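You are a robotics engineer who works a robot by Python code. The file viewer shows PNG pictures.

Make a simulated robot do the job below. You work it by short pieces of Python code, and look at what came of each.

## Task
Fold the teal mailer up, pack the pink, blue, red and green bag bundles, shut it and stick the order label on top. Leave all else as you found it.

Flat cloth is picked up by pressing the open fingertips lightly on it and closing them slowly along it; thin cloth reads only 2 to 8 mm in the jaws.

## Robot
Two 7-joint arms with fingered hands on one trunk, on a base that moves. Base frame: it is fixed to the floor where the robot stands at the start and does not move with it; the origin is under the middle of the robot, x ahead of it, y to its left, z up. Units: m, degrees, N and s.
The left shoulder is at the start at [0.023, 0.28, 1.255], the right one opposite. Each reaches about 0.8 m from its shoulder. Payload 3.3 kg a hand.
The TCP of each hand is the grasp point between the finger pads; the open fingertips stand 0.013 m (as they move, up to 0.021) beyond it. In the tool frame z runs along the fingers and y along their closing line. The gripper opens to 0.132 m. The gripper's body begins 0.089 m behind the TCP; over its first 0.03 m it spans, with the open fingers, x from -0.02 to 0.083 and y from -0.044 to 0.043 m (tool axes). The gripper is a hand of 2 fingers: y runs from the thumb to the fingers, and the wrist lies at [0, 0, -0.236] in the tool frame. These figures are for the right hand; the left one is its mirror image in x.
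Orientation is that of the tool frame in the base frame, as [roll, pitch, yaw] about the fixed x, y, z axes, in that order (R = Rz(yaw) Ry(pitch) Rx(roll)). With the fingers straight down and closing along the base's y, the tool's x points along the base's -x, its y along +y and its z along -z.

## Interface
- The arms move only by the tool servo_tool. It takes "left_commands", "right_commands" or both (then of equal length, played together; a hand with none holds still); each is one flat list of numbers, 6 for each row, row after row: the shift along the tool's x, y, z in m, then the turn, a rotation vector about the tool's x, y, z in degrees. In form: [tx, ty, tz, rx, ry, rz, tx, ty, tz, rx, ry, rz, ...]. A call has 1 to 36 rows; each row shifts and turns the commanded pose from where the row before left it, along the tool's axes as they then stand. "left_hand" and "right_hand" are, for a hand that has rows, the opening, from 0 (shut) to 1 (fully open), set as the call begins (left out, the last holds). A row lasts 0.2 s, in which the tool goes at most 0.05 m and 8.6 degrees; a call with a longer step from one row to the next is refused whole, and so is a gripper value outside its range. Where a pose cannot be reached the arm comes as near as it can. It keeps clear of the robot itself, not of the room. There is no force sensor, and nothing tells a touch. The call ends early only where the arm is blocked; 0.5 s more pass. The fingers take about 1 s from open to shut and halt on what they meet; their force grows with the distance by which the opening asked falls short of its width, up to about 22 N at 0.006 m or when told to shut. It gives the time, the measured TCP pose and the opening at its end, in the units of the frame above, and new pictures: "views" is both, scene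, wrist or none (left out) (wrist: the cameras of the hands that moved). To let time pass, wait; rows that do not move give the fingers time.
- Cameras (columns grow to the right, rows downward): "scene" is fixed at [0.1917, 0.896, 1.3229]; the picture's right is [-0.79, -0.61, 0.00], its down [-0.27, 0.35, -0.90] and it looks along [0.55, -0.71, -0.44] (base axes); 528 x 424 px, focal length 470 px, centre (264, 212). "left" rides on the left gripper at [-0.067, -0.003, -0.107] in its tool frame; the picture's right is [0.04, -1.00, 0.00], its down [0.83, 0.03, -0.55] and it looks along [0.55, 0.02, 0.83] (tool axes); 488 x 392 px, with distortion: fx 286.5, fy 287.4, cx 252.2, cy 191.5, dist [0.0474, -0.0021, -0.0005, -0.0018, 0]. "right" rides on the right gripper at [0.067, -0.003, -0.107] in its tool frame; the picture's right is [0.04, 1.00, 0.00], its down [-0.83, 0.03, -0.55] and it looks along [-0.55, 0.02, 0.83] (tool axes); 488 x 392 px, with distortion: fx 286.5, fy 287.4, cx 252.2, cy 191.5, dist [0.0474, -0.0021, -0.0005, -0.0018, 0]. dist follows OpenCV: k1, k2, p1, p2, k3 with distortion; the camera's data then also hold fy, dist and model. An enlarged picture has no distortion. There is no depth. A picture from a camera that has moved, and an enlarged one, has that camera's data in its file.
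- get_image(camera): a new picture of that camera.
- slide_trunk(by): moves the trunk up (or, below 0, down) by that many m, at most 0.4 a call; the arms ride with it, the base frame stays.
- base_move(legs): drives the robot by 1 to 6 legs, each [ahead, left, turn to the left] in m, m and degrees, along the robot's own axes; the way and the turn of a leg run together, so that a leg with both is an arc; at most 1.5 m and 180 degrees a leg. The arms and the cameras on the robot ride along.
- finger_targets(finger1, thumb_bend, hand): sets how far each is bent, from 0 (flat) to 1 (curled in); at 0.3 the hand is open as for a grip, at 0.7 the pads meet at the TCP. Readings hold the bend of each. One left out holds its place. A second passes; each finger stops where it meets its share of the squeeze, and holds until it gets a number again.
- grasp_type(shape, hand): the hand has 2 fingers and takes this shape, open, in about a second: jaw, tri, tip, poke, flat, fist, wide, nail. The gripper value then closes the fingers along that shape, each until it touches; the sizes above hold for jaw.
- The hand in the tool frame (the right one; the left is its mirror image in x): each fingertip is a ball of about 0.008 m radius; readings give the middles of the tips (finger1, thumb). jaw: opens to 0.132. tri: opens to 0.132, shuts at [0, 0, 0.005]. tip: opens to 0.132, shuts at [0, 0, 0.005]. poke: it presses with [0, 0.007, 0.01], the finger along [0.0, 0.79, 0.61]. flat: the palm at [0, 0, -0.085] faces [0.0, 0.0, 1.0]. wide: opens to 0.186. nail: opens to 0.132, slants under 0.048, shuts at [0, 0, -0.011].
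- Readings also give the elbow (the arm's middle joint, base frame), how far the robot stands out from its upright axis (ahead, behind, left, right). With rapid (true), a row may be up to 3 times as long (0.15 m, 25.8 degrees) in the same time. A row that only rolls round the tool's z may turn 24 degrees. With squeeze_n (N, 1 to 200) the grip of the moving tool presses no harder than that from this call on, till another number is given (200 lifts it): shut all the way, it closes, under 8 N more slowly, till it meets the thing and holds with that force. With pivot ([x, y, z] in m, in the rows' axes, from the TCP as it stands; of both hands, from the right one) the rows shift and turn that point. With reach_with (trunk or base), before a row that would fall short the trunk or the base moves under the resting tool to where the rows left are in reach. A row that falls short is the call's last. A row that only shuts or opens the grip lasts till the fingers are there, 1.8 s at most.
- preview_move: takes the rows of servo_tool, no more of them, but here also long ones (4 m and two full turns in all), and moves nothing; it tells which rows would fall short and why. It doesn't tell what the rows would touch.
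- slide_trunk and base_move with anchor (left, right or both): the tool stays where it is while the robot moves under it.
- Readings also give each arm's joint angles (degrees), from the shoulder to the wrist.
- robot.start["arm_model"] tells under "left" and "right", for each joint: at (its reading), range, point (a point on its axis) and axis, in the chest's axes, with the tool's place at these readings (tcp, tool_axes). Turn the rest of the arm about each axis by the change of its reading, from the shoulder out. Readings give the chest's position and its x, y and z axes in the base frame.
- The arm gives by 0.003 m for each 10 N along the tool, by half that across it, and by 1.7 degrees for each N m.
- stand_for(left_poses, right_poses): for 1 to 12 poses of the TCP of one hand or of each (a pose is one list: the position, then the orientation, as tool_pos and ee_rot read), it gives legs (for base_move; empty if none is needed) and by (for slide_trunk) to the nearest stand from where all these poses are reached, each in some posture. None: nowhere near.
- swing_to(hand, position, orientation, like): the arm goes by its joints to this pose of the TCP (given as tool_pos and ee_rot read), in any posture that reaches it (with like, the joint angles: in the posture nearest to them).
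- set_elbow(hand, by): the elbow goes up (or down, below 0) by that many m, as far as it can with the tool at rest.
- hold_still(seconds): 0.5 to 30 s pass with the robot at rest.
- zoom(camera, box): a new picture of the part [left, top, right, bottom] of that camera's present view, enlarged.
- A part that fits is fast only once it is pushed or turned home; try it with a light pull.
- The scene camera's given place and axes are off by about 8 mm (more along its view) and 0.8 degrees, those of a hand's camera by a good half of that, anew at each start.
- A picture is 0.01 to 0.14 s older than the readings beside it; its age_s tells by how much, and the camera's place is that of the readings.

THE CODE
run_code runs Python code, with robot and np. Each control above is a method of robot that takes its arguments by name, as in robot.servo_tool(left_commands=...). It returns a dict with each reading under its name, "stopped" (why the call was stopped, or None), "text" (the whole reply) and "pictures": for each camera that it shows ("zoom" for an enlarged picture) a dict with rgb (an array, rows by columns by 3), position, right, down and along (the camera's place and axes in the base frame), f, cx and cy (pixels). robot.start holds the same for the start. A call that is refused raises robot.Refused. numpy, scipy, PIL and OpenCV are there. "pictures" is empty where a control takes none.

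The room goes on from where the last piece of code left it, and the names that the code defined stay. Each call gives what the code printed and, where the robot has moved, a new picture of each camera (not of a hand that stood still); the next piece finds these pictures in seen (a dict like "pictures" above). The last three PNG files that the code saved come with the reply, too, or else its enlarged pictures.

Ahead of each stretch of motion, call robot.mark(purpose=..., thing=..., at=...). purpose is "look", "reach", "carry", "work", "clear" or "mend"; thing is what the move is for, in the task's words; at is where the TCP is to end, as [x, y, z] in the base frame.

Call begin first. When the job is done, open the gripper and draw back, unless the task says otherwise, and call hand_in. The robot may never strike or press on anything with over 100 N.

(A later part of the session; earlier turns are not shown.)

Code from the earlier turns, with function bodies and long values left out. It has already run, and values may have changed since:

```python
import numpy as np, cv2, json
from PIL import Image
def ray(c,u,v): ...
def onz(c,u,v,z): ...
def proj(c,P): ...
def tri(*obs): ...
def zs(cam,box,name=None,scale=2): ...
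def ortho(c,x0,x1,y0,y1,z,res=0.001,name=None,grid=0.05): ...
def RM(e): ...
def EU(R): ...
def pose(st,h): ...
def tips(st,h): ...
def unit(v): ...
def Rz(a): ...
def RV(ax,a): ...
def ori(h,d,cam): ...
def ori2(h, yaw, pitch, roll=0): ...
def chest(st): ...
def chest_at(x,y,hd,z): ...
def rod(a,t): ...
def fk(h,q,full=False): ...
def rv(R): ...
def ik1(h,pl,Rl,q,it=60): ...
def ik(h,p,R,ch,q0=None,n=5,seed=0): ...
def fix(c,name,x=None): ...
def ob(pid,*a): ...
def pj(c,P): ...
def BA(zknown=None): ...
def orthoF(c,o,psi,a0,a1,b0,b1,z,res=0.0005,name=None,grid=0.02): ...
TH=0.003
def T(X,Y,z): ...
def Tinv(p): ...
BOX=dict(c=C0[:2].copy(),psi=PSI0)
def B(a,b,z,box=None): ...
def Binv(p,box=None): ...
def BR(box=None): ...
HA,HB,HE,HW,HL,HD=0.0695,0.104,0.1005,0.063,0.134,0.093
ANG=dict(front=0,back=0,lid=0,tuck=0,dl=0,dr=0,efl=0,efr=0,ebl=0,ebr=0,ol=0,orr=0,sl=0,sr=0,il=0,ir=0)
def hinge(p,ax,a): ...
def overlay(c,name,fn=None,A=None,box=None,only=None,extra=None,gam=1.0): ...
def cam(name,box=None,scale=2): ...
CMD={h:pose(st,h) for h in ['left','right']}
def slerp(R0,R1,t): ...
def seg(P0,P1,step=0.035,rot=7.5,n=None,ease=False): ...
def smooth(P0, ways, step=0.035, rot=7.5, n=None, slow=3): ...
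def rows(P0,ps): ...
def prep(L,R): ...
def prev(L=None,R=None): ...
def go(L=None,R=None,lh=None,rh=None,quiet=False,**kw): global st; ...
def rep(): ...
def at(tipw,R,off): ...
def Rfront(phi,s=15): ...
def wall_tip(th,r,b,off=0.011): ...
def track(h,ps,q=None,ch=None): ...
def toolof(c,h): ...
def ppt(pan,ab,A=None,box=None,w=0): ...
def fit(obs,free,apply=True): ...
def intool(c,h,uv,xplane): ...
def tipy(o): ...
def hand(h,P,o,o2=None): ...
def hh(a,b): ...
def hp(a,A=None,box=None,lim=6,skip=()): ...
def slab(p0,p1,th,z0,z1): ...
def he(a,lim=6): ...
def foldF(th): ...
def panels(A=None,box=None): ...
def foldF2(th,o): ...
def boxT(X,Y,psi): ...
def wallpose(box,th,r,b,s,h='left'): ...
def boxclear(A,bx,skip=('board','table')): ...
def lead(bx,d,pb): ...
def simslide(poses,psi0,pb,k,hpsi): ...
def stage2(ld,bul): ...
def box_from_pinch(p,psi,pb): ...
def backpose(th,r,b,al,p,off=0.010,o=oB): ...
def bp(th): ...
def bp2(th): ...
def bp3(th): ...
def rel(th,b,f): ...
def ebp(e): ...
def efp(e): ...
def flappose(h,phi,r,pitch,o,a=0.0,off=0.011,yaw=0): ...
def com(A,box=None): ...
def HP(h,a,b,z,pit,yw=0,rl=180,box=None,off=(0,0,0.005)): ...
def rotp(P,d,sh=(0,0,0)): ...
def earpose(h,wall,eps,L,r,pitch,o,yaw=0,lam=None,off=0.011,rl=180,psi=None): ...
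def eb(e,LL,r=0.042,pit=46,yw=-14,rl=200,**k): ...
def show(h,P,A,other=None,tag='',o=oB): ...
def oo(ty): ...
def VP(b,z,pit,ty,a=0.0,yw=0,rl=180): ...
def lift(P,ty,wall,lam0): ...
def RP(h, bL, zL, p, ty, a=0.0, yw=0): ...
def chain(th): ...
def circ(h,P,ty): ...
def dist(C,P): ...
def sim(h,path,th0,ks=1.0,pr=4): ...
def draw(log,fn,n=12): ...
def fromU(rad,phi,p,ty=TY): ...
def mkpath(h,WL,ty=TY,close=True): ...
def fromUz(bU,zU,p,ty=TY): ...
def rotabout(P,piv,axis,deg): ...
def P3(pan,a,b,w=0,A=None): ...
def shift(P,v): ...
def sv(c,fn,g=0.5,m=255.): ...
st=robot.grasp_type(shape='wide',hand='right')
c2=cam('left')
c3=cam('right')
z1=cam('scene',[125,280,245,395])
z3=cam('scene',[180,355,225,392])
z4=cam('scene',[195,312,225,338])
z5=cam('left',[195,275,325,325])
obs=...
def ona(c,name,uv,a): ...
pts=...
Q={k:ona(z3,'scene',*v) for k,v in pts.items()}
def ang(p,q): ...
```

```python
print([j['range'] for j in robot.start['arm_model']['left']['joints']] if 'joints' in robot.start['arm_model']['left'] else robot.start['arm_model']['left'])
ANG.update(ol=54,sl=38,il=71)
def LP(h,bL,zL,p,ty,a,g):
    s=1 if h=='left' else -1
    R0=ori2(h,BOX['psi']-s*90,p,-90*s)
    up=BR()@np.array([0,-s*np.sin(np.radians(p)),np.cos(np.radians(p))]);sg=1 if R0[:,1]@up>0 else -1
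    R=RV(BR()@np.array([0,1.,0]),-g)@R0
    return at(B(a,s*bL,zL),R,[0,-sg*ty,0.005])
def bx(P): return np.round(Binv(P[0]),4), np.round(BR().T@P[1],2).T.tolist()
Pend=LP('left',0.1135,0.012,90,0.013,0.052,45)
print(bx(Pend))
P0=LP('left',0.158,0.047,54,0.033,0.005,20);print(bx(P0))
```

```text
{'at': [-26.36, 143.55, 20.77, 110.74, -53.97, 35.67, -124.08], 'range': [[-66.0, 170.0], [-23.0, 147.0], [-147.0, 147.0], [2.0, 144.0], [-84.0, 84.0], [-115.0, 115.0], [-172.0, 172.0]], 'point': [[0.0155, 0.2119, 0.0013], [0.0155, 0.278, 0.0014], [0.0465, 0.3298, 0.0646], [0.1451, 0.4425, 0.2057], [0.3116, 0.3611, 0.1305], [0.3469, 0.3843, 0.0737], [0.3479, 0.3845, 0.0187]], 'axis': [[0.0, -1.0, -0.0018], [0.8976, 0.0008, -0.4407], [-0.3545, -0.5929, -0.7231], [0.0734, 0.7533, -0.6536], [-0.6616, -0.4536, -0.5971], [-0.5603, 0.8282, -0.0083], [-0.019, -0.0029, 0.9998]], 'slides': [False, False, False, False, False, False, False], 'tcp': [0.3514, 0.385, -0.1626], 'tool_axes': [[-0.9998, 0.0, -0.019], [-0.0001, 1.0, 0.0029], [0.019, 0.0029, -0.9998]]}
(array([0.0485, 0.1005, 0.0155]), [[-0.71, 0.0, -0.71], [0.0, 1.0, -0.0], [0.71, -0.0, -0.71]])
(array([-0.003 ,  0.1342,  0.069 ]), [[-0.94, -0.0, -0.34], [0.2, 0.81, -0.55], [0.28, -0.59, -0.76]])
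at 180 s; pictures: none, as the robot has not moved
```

```python
Pw=LP('left',0.150,0.082,70,0.033,0.0,12)
Pw=(Pw[0],slerp(CMD['left'][1],P0[1],0.6))
Pw=(B(0.0,0.112,0.094),Pw[1])
P0a=LP('left',0.158,0.064,54,0.033,0.005,20)
L1=smooth(CMD['left'],[Pw,P0a,P0],step=0.03,rot=8,slow=1)
print(len(L1))
for i,P in enumerate(L1):
    o=0.22+(0.376-0.22)*min(1,i/3)
    a=hand('left',P,o);t=[np.round(Binv(a[0][j,:3]),3) for j,l in enumerate(a[1]) if 'tip' in l]
    print(i,t,hp(a,ANG,lim=8),he(a,lim=15))
WL=[(0.158,0.047,54),(0.135,0.050,55),(0.119,0.050,58),(0.1148,0.048,70),(0.1148,0.043,89)]
path=[]
W5=[(*w,aa,g) for w,aa,g in zip(WL,[0.005,0.008,0.012,0.018,0.025],[20,20,22,26,30])]
for a_,b_ in zip(W5[:-1],W5[1:]):
    for t in np.linspace(0,1,9)[1:]:
        w=np.array(a_)*(1-t)+np.array(b_)*t;path.append((LP('left',w[0],w[1],w[2],0.033,w[3],w[4]),0.033))
log=sim('left',path,[54,38,71]);draw(log,'a.png')
prev(L1+[p[0] for p in path[3::4]]+seg(path[-1][0],Pend))
ch=chest(st)
for P in [P0,path[-1][0],Pend]: print(ik('left',P[0],P[1],ch,q0=[105,13,-124,107,-56,5,-60],n=3))
```

```text
14
0 [array([-0.017,  0.1  ,  0.081]), array([0.028, 0.095, 0.083])] [('il', 'f1 tip', 1)] []
1 [array([-0.02 ,  0.106,  0.08 ]), array([0.03 , 0.093, 0.086])] [('il', 'f1 tip', 2)] []
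2 [array([-0.023,  0.112,  0.079]), array([0.032, 0.091, 0.089])] [('il', 'f1 tip', 3)] []
3 [array([-0.024,  0.118,  0.077]), array([0.032, 0.088, 0.093])] [('il', 'f1 tip', 3)] []
4 [array([-0.022,  0.123,  0.077]), array([0.029, 0.087, 0.096])] [('il', 'f1 tip', 4)] []
5 [array([-0.02 ,  0.128,  0.076]), array([0.026, 0.086, 0.099])] [('il', 'f1 tip', 5)] []
6 [array([-0.017,  0.132,  0.076]), array([0.022, 0.085, 0.101])] [('il', 'f1 tip', 6)] []
7 [array([-0.014,  0.136,  0.075]), array([0.017, 0.086, 0.103])] [('il', 'f1 tip', 6)] []
8 [array([-0.011,  0.141,  0.073]), array([0.013, 0.088, 0.104])] [('sl', 'f1 tip', 8), ('il', 'f1 tip', 5)] []
9 [array([-0.007,  0.146,  0.07 ]), array([0.008, 0.091, 0.103])] [('sl', 'f1 tip', 6), ('il', 'f1 tip', 5)] []
10 [array([-0.003,  0.15 ,  0.068]), array([0.003, 0.094, 0.103])] [('sl', 'f1 tip', 5), ('il', 'f1 tip', 5)] []
11 [array([0.   , 0.154, 0.066]), array([-0.002,  0.099,  0.102])] [('sl', 'f1 tip', 7), ('il', 'f1 tip', 7)] []
12 [array([0.004, 0.157, 0.061]), array([-0.007,  0.103,  0.098])] [('sl', 'f1 tip', 7), ('il', 'f1 tip', 8)] []
13 [array([0.005, 0.158, 0.047]), array([-0.008,  0.105,  0.083])] [('ol', 'f1 tip', 8), ('sl', 'f1 tip', 7), ('il', 'th tip', 5)] []
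0 [54. 38. 71.] psi 73 [] pen 0.0 tip [0.083 0.075]
4 [61. 38. 71.] psi 80 ['f1 tip'] pen -0.0 tip [0.074 0.072]
8 [70. 38. 71.] psi 89 ['f1 tip'] pen -0.0 tip [0.062 0.066]
12 [78. 38. 71.] psi 97 ['f1 tip'] pen -0.0 tip [0.053 0.059]
16 [85. 38. 71.] psi 104 ['f1 tip'] pen -0.0 tip [0.046 0.053]
20 [87. 38. 71.] psi 106 ['f1 tip'] pen -0.0 tip [0.044 0.051]
24 [89. 38. 71.] psi 108 ['f1 tip'] pen -0.0 tip [0.043 0.049]
28 [89. 42. 75.] psi 116 ['f1 tip', 'th tip'] pen -0.0 tip [0.046 0.04 ]
31 [89. 46. 79.] psi 124 ['f1 tip', 'th tip'] pen -0.0 tip [0.05  0.033]
25 rows | every row is in reach
left fingertips at the last pose, as now bent (base frame): [[0.659, 0.565, 0.825], [0.654, 0.52, 0.825]]
(23, array([  63,   65,  -93,  121,  -30,  -10, -148]), array([0.45, 0.94, 1.19]))
(16, array([  91,    7, -126,  119,  -68,  -45,  -68]), array([0.59, 0.68, 1.24]))
(31, array([  62,   25, -107,  113,  -52,  -80, -113]), array([0.54, 0.77, 1.12]))
at 180 s; pictures: scene, a.png
```

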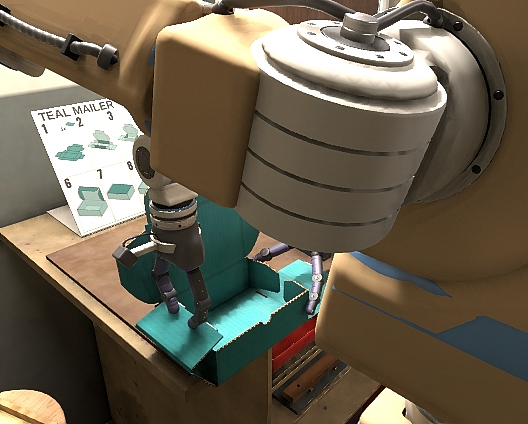

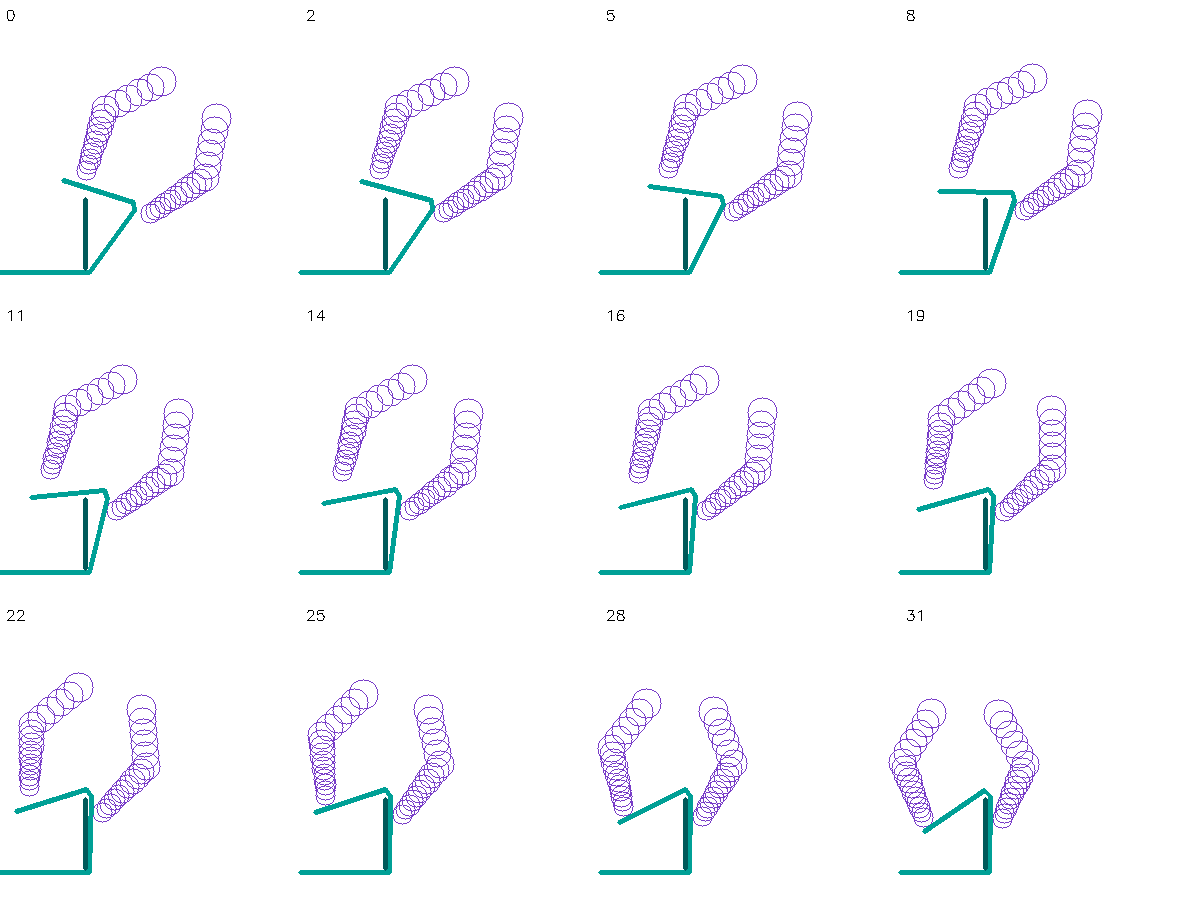

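```python
ty=0.028
P0=LP('left',0.157,0.050,61,ty,0.005,20)
P0a=LP('left',0.156,0.068,62,ty,0.005,20)
Pw=(B(0.0,0.114,0.092),slerp(CMD['left'][1],P0[1],0.6))
W5=[(0.135,0.051,62,0.008,21),(0.119,0.051,66,0.012,23),(0.1148,0.048,76,0.018,27),(0.1148,0.040,90,0.026,32)]
ways=[LP('left',w[0],w[1],w[2],ty,w[3],w[4]) for w in W5]
L1=smooth(CMD['left'],[Pw,P0a],step=0.03,rot=8,slow=0)+seg(P0a,P0,n=1)
L2=smooth(P0,ways,step=0.012,rot=6,slow=1)
for i,P in enumerate(L1):
    a=hand('left',P,0.22+0.08*min(1,i/2));print(i,hp(a,ANG,lim=3),end=' ')
log=sim('left',[(P,ty) for P in [q for a_,b_ in zip([P0]+L2[:-1],L2) for q in seg(a_,b_,n=3)]],[54,38,71],pr=3)
A2=dict(ANG,ol=89,sl=50,il=85)
print([hp(hand('left',P,0.3),A2,lim=12,skip=('ol','sl','il','ebl','efl')) for P in L2])
prev(L1+L2)
robot.mark(purpose='mend',thing='left side wall of the teal mailer',at=L2[-1][0].tolist())
go(L1+L2,lh=oo(ty))
c2=cam('left');overlay(c2,'left','l.png',A=A2,gam=0.6,only=['base','front','back','ol'])
z1=cam('scene',[125,280,245,395]); sv(z1,'s.png',0.7)
```

```text
0 [('il', 'f1 tip', 1)] 1 [('il', 'f1 tip', 2)] 2 [] 3 [] 4 [] 5 [] 6 [] 7 [] 8 [] 9 [] 10 [] 11 [] 12 [] 13 [('il', 'th tip', -1)] 0 [55. 40. 73.] psi 78 ['th tip'] pen 0.0 tip [0.08 0.07]
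3 [63. 40. 73.] psi 86 ['f1 tip', 'th tip'] pen 0.0 tip [0.071 0.067]
6 [72. 39. 72.] psi 93 ['f1 tip', 'th tip'] pen -0.0 tip [0.06  0.062]
9 [81. 38. 71.] psi 101 ['f1 tip', 'th tip'] pen 0.0 tip [0.05  0.056]
12 [87. 40. 73.] psi 110 ['f1 tip', 'th tip'] pen 0.0 tip [0.046 0.047]
15 [88. 44. 76.] psi 118 ['f1 tip', 'th tip'] pen -0.0 tip [0.047 0.038]
18 [89. 47. 80.] psi 126 ['f1 tip', 'th tip'] pen -0.0 tip [0.051 0.031]
21 [89. 51. 83.] psi 132 ['f1 tip', 'th tip'] pen -0.0 tip [0.055 0.025]
23 [89. 52. 84.] psi 135 ['f1 tip', 'th tip'] pen -0.0 tip [0.056 0.024]
[[], [], [], [], [], [], [], []]
22 rows | every row is in reach
left fingertips at the last pose, as now bent (base frame): [[0.632, 0.554, 0.853], [0.627, 0.509, 0.853]]
t 184.7 chest [0.2545, 0.4201, 1.2552] stopped None
  left [0.6264 0.5316 0.8576] err mm [-0.5 -1.6  0.2] deg [-0.3 -0.1 -0.2] gap 0.0401 q [90.3, 3.7, -127.4, 119.5, -71.9, -47.5, -61.3] el [0.5874, 0.6637, 1.235]
  right [0.5828 0.3524 0.8422] err mm [-3.6  0.4  1. ] deg [ 0.3  0.2 -0. ] gap 0.1392 q [66.1, 35.0, -112.4, 93.6, -9.0, 12.8, -37.9] el [0.4509, -0.0275, 1.1435]
at 185 s; pictures: scene, left, l.png, s.png
```

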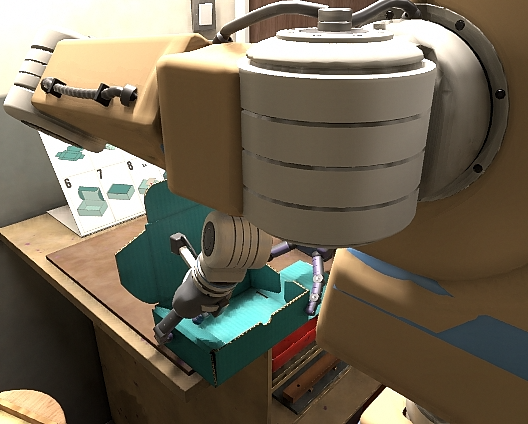

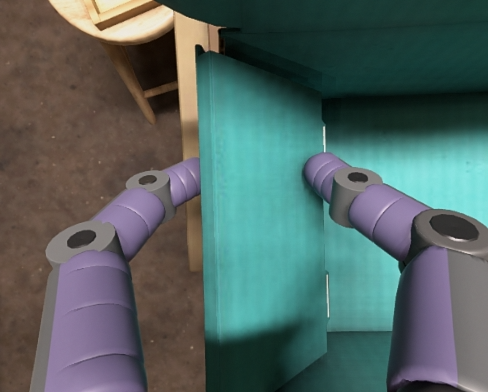

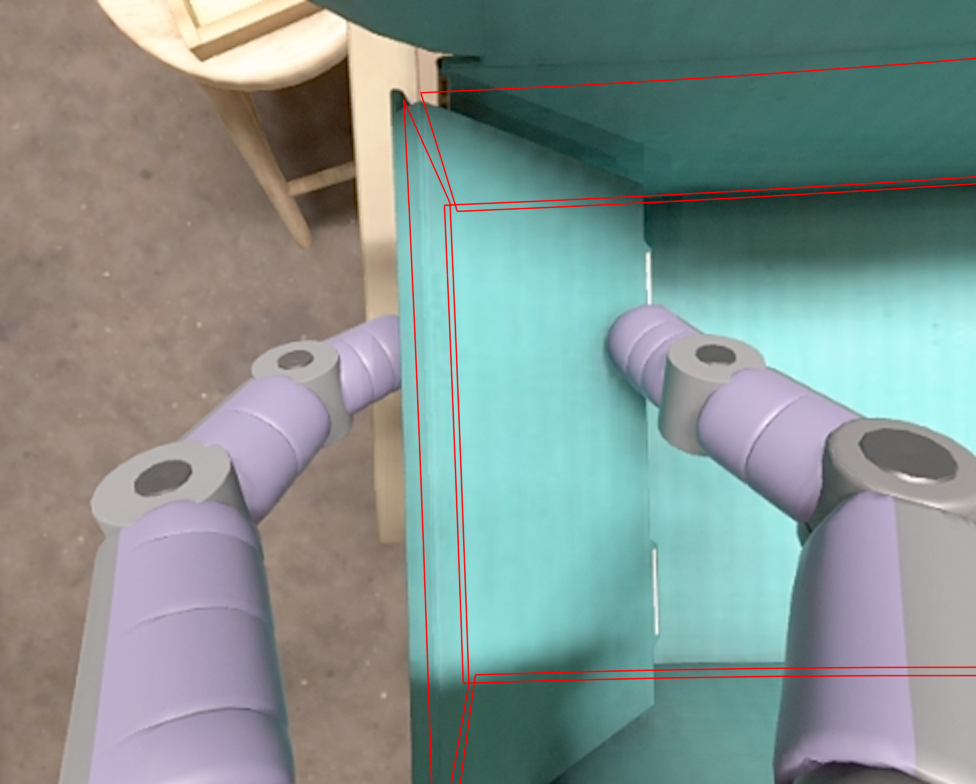

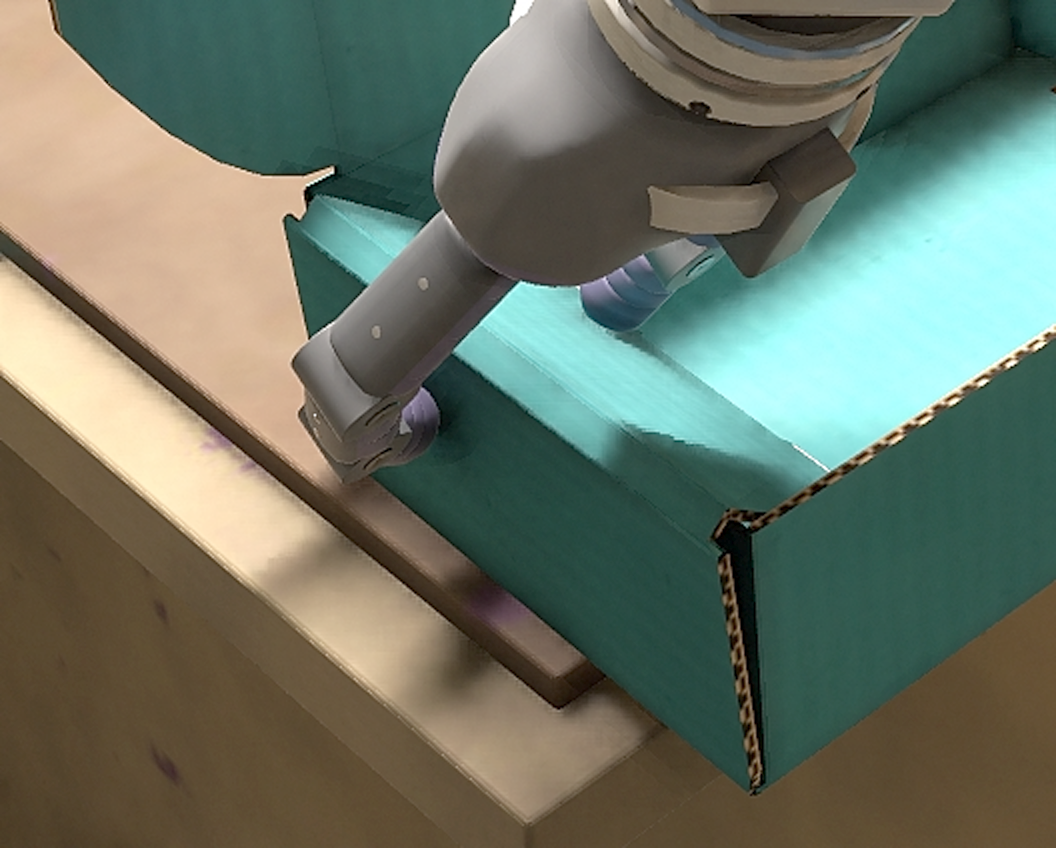

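```python
c3=cam('right');z2=cam('right',[200,150,330,330]); sv(z2,'r.png',0.6)
ANG.update(ol=88,sl=52,il=85)
fit([('left',c2,(441,59),'back',(HA+0.0635,HE+0.0015,-0.0015)),('left',c2,(397,92),'ol',(0.0705,0.1675,-0.0015)),('scene',z1,(756,793),'base',(-0.0705,0.104,-0.0015)),
('scene',z1,(722,550),'ol',(-0.0705,0.1675,-0.0015)),('scene',z1,(288,218),'ol',(0.0705,0.1675,-0.002)),('scene',z1,(752,530),'front',(-HA-HW,HE,-0.0015)),('scene',z1,(305,192),'back',(HA+0.0635,HE+0.0015,-0.0015)),
('left',c2,(654,662),'base',(-0.068,0.040)),('left',c2,(644,202),'base',(0.068,0.045))][:7],['x','y','front','back','ol'])
overlay(c3,'right','c.png',gam=0.6)
P=pose(st,'left');S,lab=hand('left',P,0.3);im=overlay(z1,'scene',gam=0.7,only=['front','ol','back']);cf=fix(z1,'scene')
for s_,l in zip(S,lab):
    if l in('palm','cam') or 'tip' in l:
        u=proj(cf,s_[:3])[0];cv2.circle(im,(int(u[0]),int(u[1])),int(s_[3]*cf['f']/((s_[:3]-cf['position'])@cf['along'])),(255,255,0),1)
Image.fromarray(im).save('s.png')
for h in ['left','right']: print(h,[np.round(Binv(t),4) for t in tips(st,h)])
```

```text
delta {'x': np.float64(1.8), 'y': np.float64(-2.3), 'front': np.float64(-1.0), 'back': np.float64(-1.9), 'ol': np.float64(-1.8)} res mm [-3.9  0.3 -1.5 -0.6  1.6 -0.5  1.6 -0.2 -0.  -0.3  0.7 -1.2 -0.7  0.2]
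{'c': array([0.5964, 0.447 ]), 'psi': np.float64(-6.074512491670026)} [ 0.016  -0.1126  0.    ] {'front': 90.8, 'back': 84.8, 'lid': 1.9, 'efl': 90.0, 'efr': 78.0, 'ebl': 90.0, 'ebr': 79.0, 'ol': 86.2, 'sl': 52.0, 'il': 85.0, 'roll': -0.1, 'dz': 0.0}
left [array([0.024 , 0.1151, 0.0403]), array([0.0232, 0.058 , 0.0406])]
right [array([-0.0819, -0.0935,  0.0279]), array([ 0.079 , -0.0954,  0.0284])]
at 185 s; pictures: r.png, c.png, s.png
```

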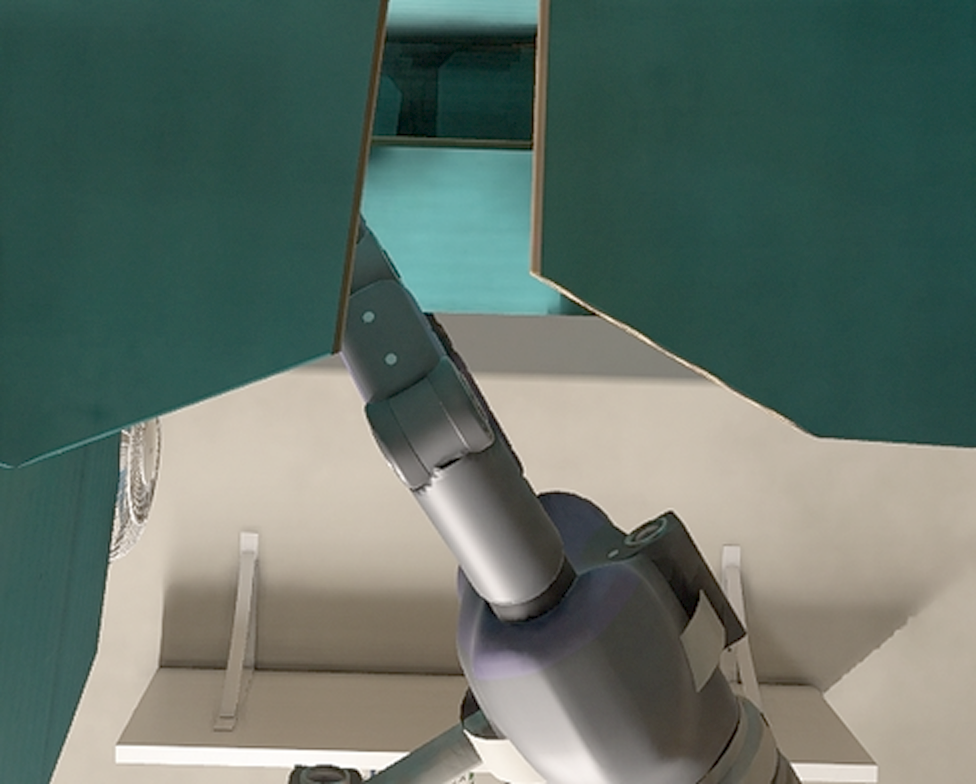

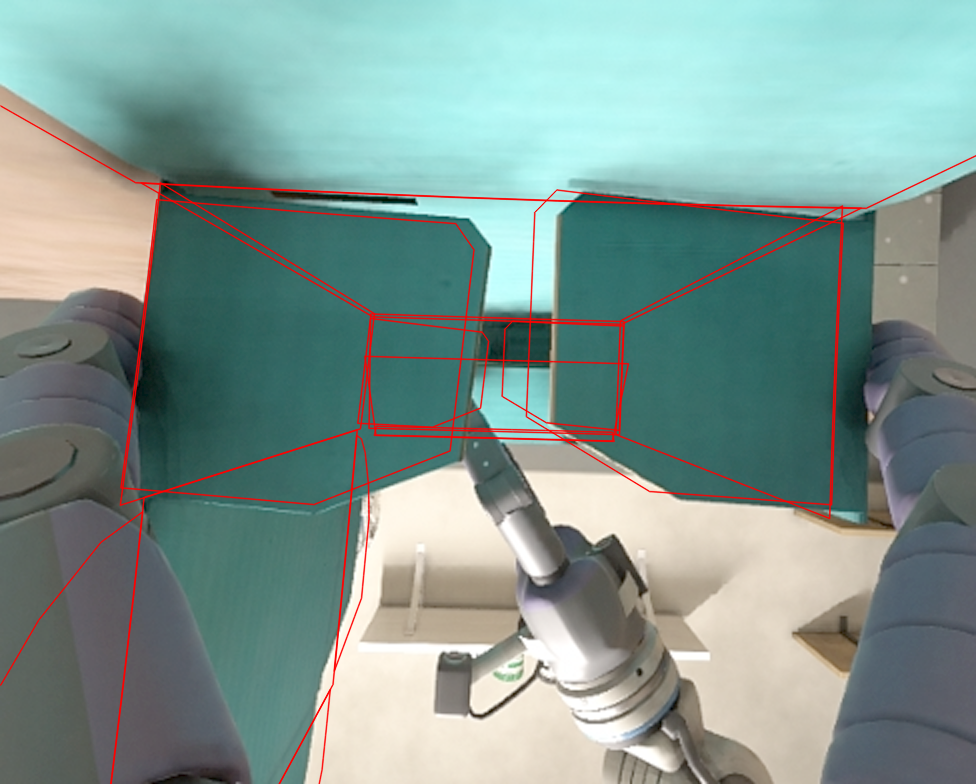

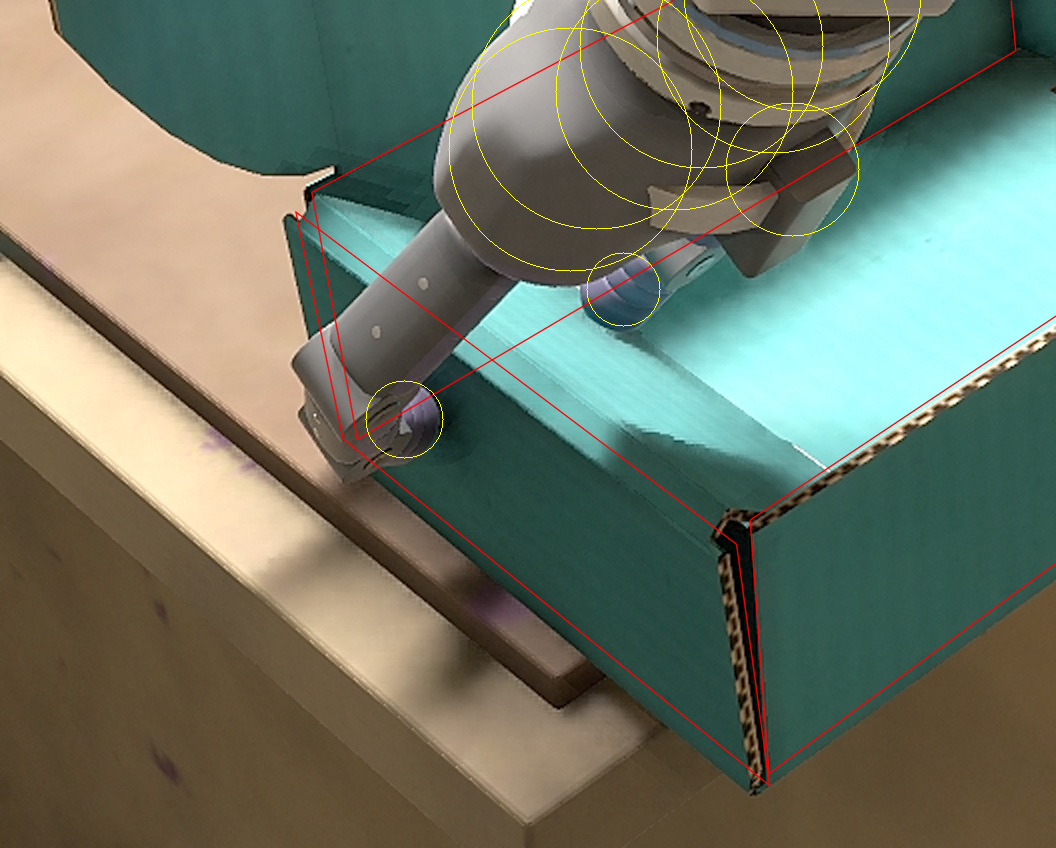

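```python
def onb(c,name,uv,b):
    cf=fix(c,name);v=cf['along']+cf['right']*(uv[0]-cf['cx'])/cf['f']+cf['down']*(uv[1]-cf['cy'])/cf.get('fy',cf['f'])
    o=Binv(cf['position']);v=BR().T@v;t=(b-o[1])/v[1];return o+t*v
P=pose(st,'left')
for nm,uv,b in [('block front low',(672,513),0.080),('block back low',(746,637),0.080),('block front up',(628,545),0.080),('near lobe',(640,566),0.062),('near lobe2',(600,563),0.058),('far lobe apex',(562,492),0.112),('far lobe side',(605,515),0.112),('near lobe cam side',(460,620),0.062),('finger base',(535,600),0.056)]:
    q=onb(z2,'right',uv,b);print(nm,np.round(q,4),np.round(P[1].T@(B(*q)-P[0]),4))
zl=cam('left',[170,10,290,110]); sv(zl,'a.png',0.6)
obs=[('right',c3,(162,183),'back',(HA+0.003,-HE-0.0015,-0.003)),('right',c3,(874,212),'front',(-HA-0.003,-HE-0.0015,-0.003)),('right',c3,(866,521),'front',(-HA-0.0605,-HE-0.0015,-0.003)),('right',c3,(141,500),'back',(HA+0.0605,-HE-0.0015,-0.003)),
('right',c3,(272,189),'base',(0.051,-0.0954)),('right',c3,(416,198),'base',(0.022,-0.0954)),
('left',c2,(441,59),'back',(HA+0.0635,HE+0.0015,-0.003)),('left',c2,(394,92),'ol',(0.0705,0.1675,-0.003)),
('scene',z1,(756,793),'base',(-0.0705,0.104,-0.002)),('scene',z1,(722,550),'ol',(-0.0705,0.1675,-0.0015)),('scene',z1,(288,218),'ol',(0.0705,0.1675,-0.003))]
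fit(obs,['x','y','psi','front','back','ol'])
overlay(c2,'left','l.png',gam=0.6,only=['base','front','back','ol','sl','il'])
```

```text
block front low [-0.0628  0.08    0.1115] [ 0.0353 -0.0078 -0.1013]
block back low [-0.0811  0.08    0.1403] [ 0.0355 -0.008  -0.1354]
block front up [-0.0526  0.08    0.1192] [ 0.0225 -0.0078 -0.1024]
near lobe [-0.0521  0.062   0.1188] [ 0.0223 -0.0258 -0.1017]
near lobe2 [-0.0426  0.058   0.1172] [ 0.0151 -0.0298 -0.0952]
far lobe apex [-0.0408  0.112   0.1146] [ 0.015   0.0242 -0.0925]
far lobe side [-0.0522  0.112   0.1204] [ 0.0216  0.0241 -0.1034]
near lobe cam side [-0.0125  0.062   0.1316] [-0.018  -0.0258 -0.0915]
finger base [-0.0283  0.056   0.1249] [-0.001  -0.0318 -0.0942]
delta {'x': np.float64(-1.7), 'y': np.float64(-1.0), 'psi': np.float64(-1.4), 'front': np.float64(0.5), 'back': np.float64(3.8), 'ol': np.float64(-0.9)} res mm [-2.3  1.6  1.6  2.1 -0.  -3.1 -1.3 -1.2  0.7  2.4  0.6  1.9 -0.3  2.3 -0.4 -1.8  0.6 -0.4 -0.3  0.1  0.2 -1.1]
{'c': array([0.5946, 0.446 ]), 'psi': np.float64(-7.457663101455177)} [ 0.0144 -0.1138  0.    ] {'front': 91.4, 'back': 88.6, 'lid': 1.9, 'efl': 90.0, 'efr': 78.0, 'ebl': 90.0, 'ebr': 79.0, 'ol': 85.3, 'sl': 52.0, 'il': 85.0, 'roll': -0.1, 'dz': 0.0}
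at 185 s; pictures: a.png, l.png
```

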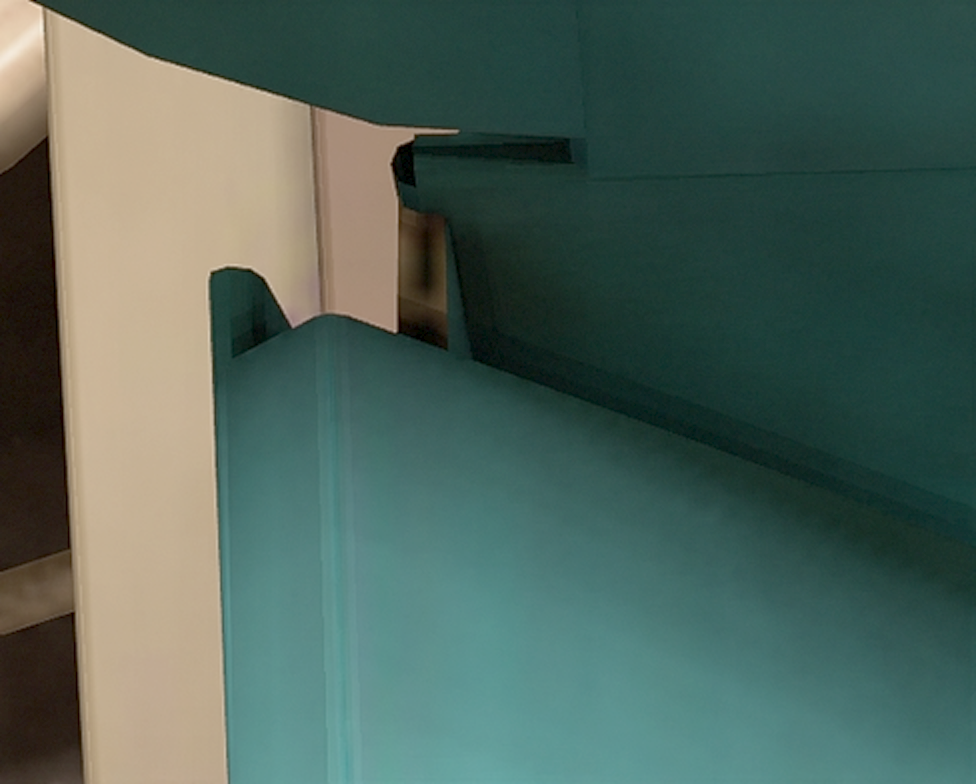

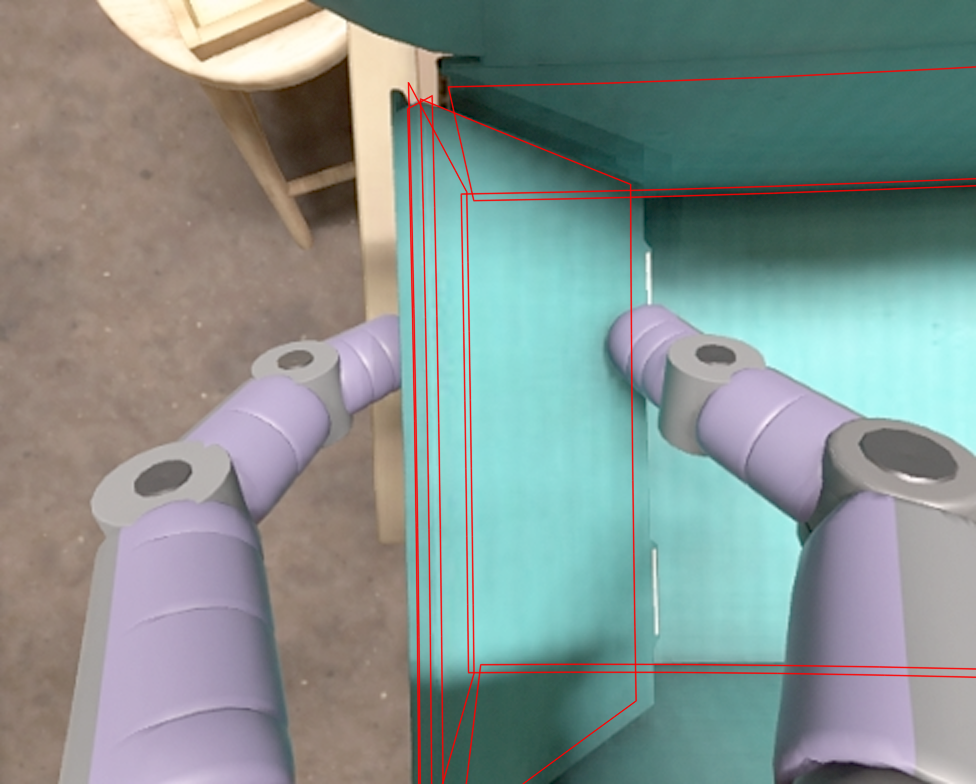

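```python
BOX.update(c=np.array([0.5950,0.4466]),psi=-6.3);ANG.update(front=90.5,back=86.5)
print([np.round(Binv(t),4) for t in tips(st,'left')],np.round(Binv(CMD['left'][0]),4))
def CP(h,b,z,a,g): return LP(h,b,z,90,0.0,a,g)
Lc=[CP('left',0.0965,0.039,0.028,33),CP('left',0.0995,0.035,0.032,35),CP('left',0.1000,0.027,0.040,38),CP('left',0.1003,0.020,0.047,41),CP('left',0.1005,0.0155,0.052,42.5),CP('left',0.1005,0.014,0.053,43)]
A2=dict(ANG,ol=90,sl=65,il=115)
for P in Lc: print(hp(hand('left',P,0.11),A2,lim=8,skip=('ol','ebl','efl')))
prev(Lc)
robot.mark(purpose='work',thing='left inner wall of the teal mailer',at=Lc[-1][0].tolist())
go(Lc,lh=0.11,squeeze_n=9)
for h in ['left','right']: print(h,[np.round(Binv(t),4) for t in tips(st,h)])
c2=cam('left');overlay(c2,'left','l.png',A=A2,gam=0.6,only=['base','front','back','ol'])
z1=cam('scene',[125,280,245,395]); sv(z1,'s.png',0.7)
z2=cam('right',[200,140,330,290]); sv(z2,'r.png',0.6)
```

```text
[array([0.0249, 0.1157, 0.0403]), array([0.0243, 0.0586, 0.0406])] [0.0222 0.0895 0.0442]
[('il', 'f1 tip', 5)]
[('il', 'th tip', 4)]
[('il', 'th tip', 4)]
[('il', 'th tip', 3)]
[('base', 'th tip', 7), ('il', 'th tip', 3)]
[('base', 'th tip', 6), ('back', 'th tip', 8), ('il', 'th tip', 3)]
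6 rows | every row is in reach
left fingertips at the last pose, as now bent (base frame): [[0.661, 0.568, 0.827], [0.655, 0.511, 0.827]]
t 186.9 chest [0.2533, 0.4206, 1.2525] stopped None
  left [0.6544 0.5404 0.8306] err mm [-0.9 -0.7 -0.3] deg [ 0.1  0.3 -0.1] gap 0.0158 q [82.6, 2.8, -133.2, 112.0, -71.7, -63.4, -61.4] el [0.5802, 0.6641, 1.1916]
  right [0.5827 0.3521 0.8423] err mm [-3.7  0.1  1.1] deg [ 0.2  0.1 -0. ] gap 0.1394 q [66.6, 35.3, -112.4, 94.3, -9.3, 12.5, -37.7] el [0.4524, -0.0273, 1.1417]
left [array([0.0518, 0.1128, 0.0147]), array([0.0516, 0.0861, 0.0141])]
right [array([-0.0806, -0.0933,  0.0276]), array([ 0.0786, -0.0943,  0.0283])]
at 187 s; pictures: scene, left, l.png, s.png, r.png
```

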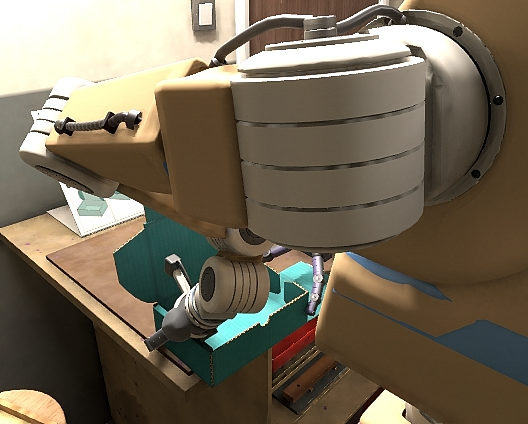

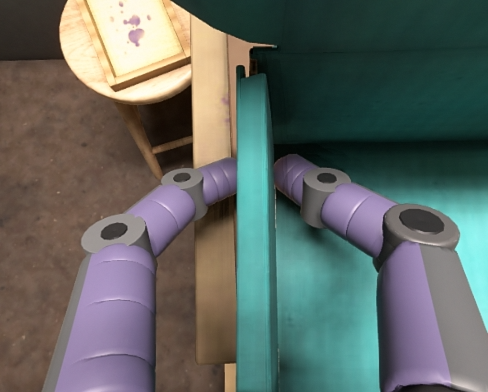

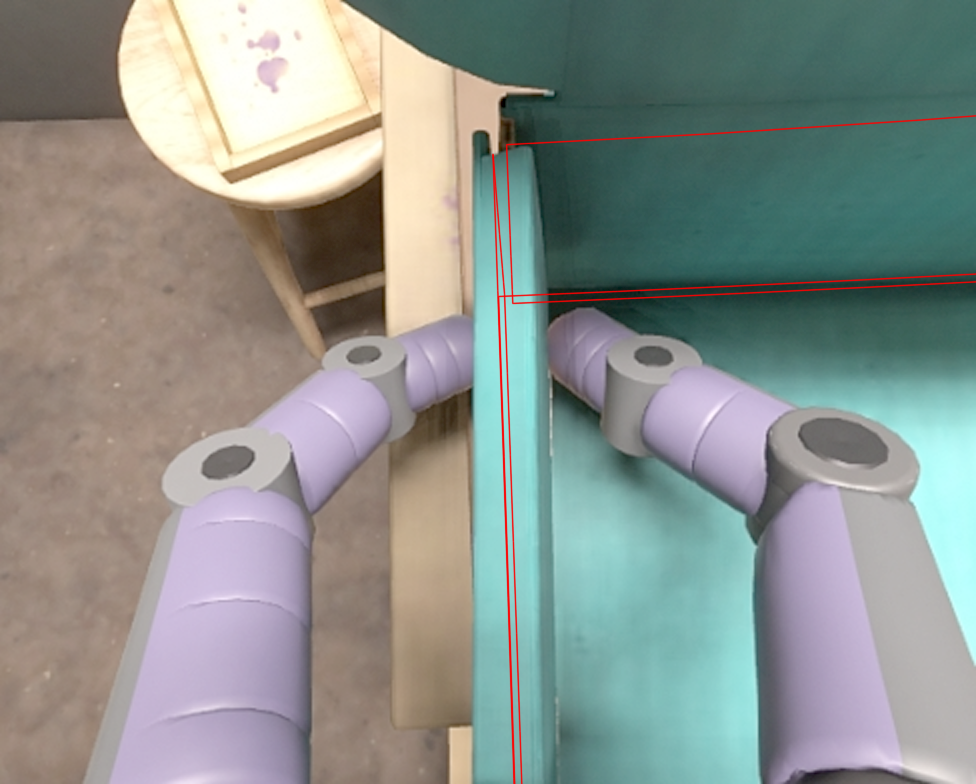

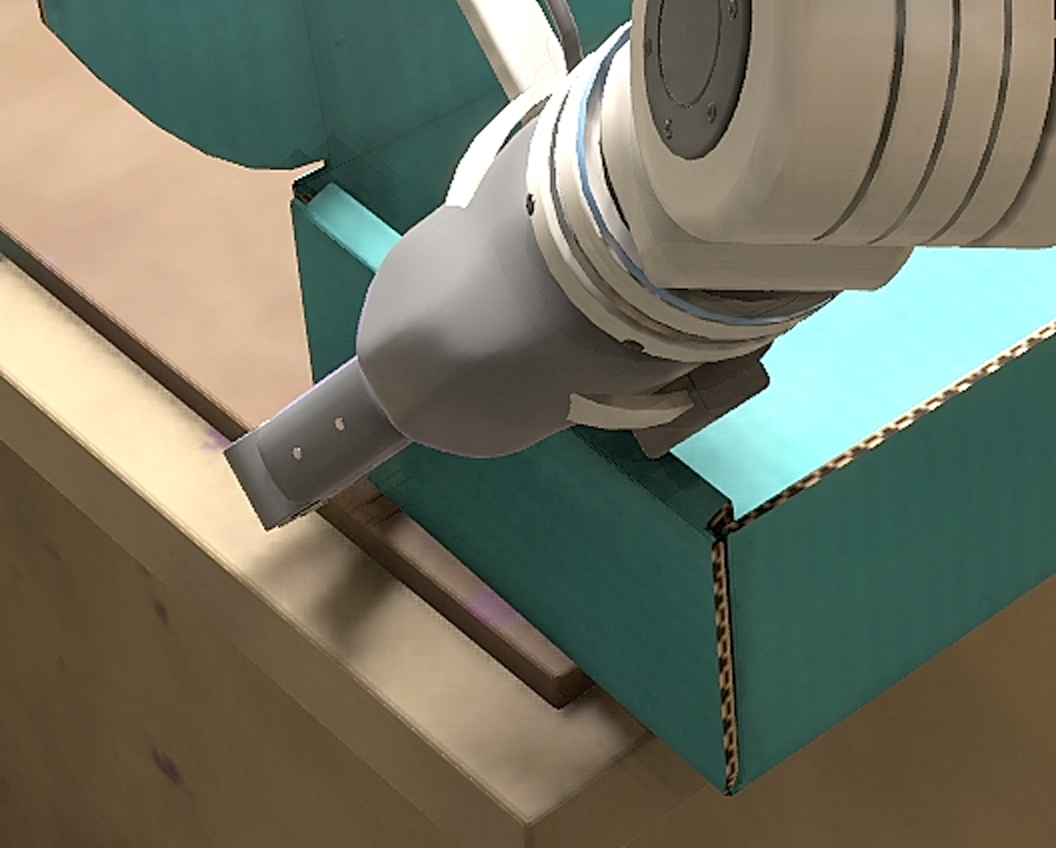

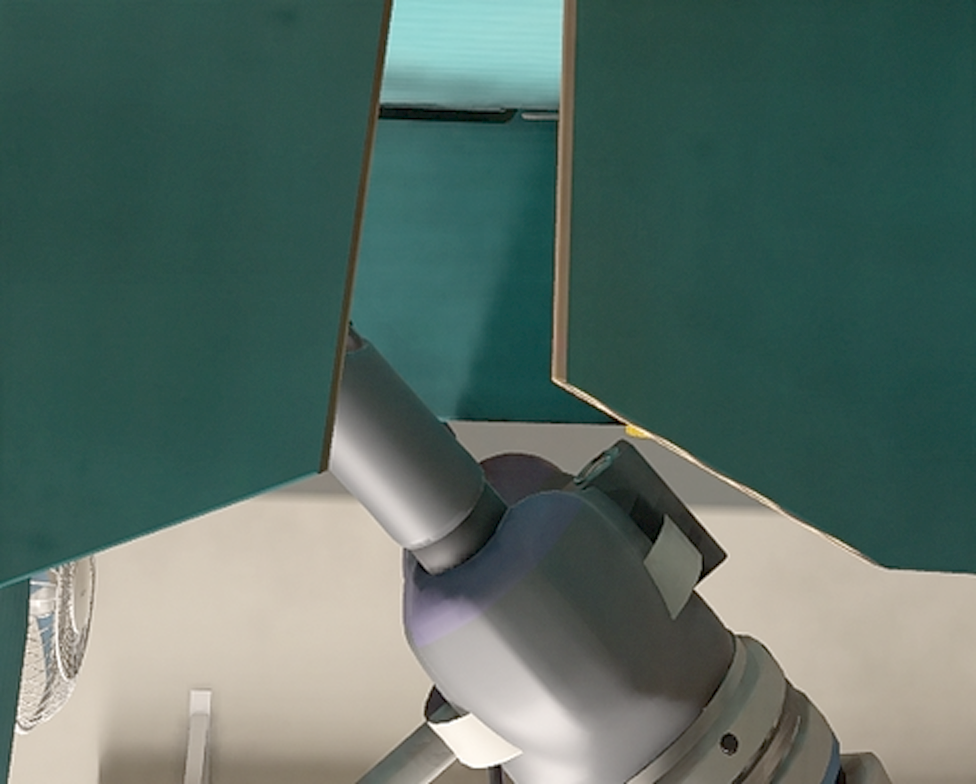

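```python
zl=cam('left',[225,30,305,95]); sv(zl,'a.png',0.6)
zl2=cam('left',[215,130,315,240]); sv(zl2,'b.png',0.6)
zr=cam('right',[235,150,295,175]); sv(zr,'c.png',0.6)
print(st['left_fingertips'],st['left_bend'],np.round(Binv(fix(c2,'left')['position']),4))
```

```text
[[-0.0004, 0.0131, 0.004], [0.0001, -0.0136, 0.0044]] [0.68, 0.65] [0.025  0.1007 0.1382]
at 187 s; pictures: a.png, b.png, c.png
```

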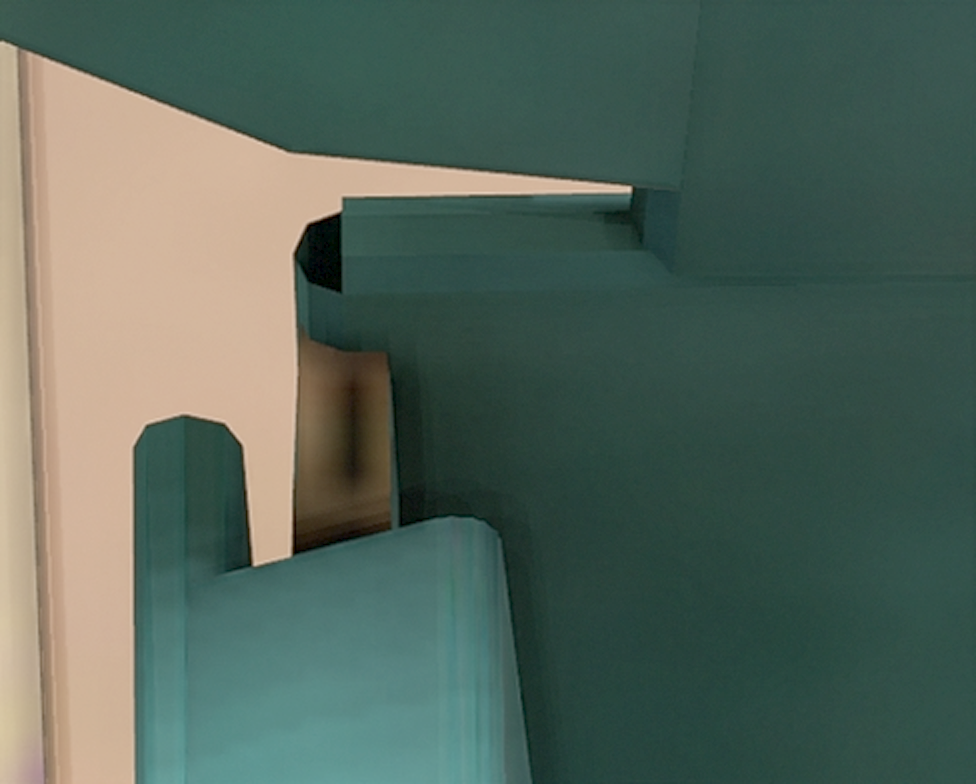

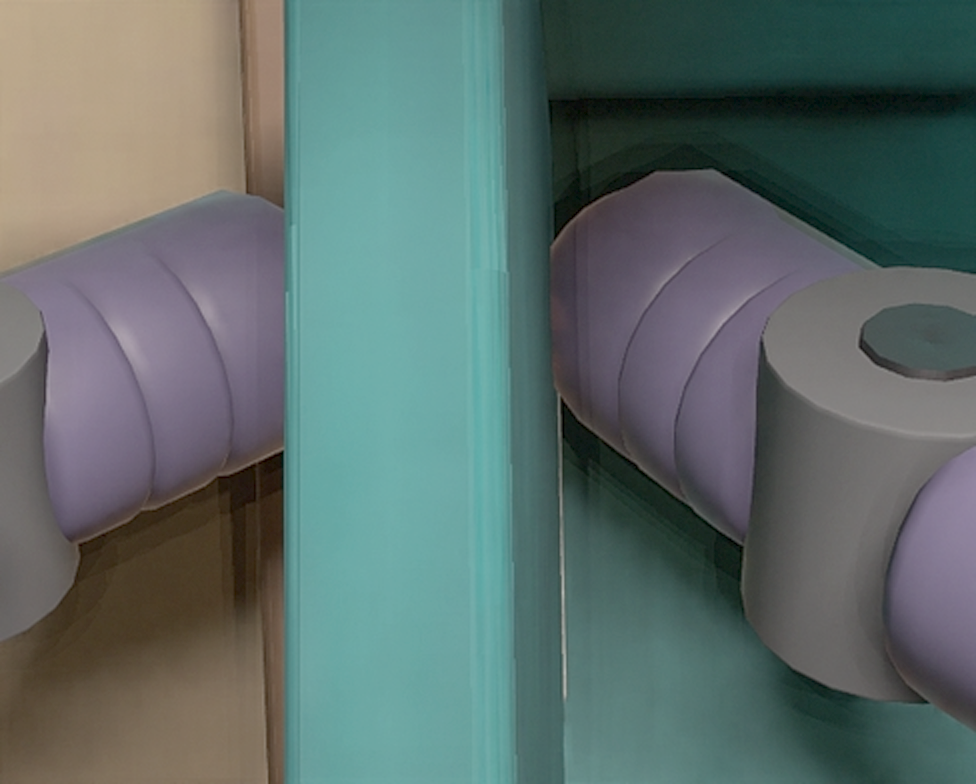

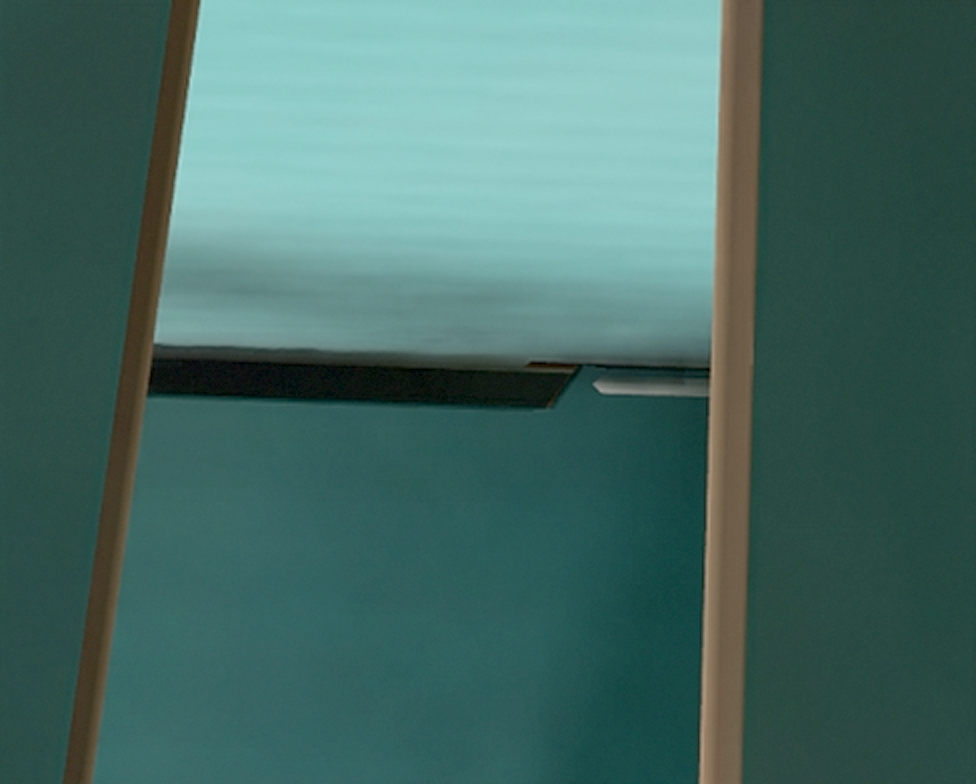

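```python
def onzb(c,name,uv,z):
    cf=fix(c,name);v=cf['along']+cf['right']*(uv[0]-cf['cx'])/cf['f']+cf['down']*(uv[1]-cf['cy'])/cf.get('fy',cf['f'])
    o=Binv(cf['position']);v=BR().T@v;t=(z-o[2])/v[2];return np.round(o+t*v,4)
for nm,c,uv,z in [('ear in',zl,(390,400),0.059),('ear out',zl,(298,400),0.059),('outer out',zl,(135,450),0.062),('outer in',zl,(243,450),0.062),('outer end',zl,(187,416),0.063),('inner top face',zl,(500,540),0.065),('backwall outer top',zl,(500,195),0.062),('backwall inner top',zl,(500,287),0.062),
    ('outer out',zl2,(286,100),0.062),('outer out',zl2,(285,750),0.062),('inner top',zl2,(505,100),0.065),('inner top',zl2,(515,750),0.065),('inner bottom',zl2,(551,110),0.003),('stripe',zl2,(558,400),0.002),('stripe',zl2,(567,695),0.002),('floor/back',zl2,(760,97),0.0),
    ('outer out',c2,(473,770),0.062),('inner bottom',c2,(556,770),0.003)]:
    print(nm,onzb(c,'left',uv,z))
```

```text
ear in [0.0765 0.0994 0.059 ]
ear out [0.0766 0.1016 0.059 ]
outer out [0.0736 0.1055 0.062 ]
outer in [0.0734 0.1029 0.062 ]
outer end [0.0737 0.1042 0.063 ]
inner top face [0.069  0.0971 0.065 ]
backwall outer top [0.0798 0.0966 0.062 ]
backwall inner top [0.0774 0.0967 0.062 ]
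outer out [0.0509 0.1059 0.062 ]
outer out [0.026  0.1066 0.062 ]
inner top [0.0495 0.0976 0.065 ]
inner top [0.0257 0.0983 0.065 ]
inner bottom [0.0694 0.0919 0.003 ]
stripe [0.0494 0.0923 0.002 ]
stripe [0.0297 0.0926 0.002 ]
floor/back [0.0707 0.0771 0.    ]
outer out [-0.0099  0.1076  0.062 ]
inner bottom [-0.0373  0.0951  0.003 ]
at 187 s; pictures: none, as the robot has not moved
```

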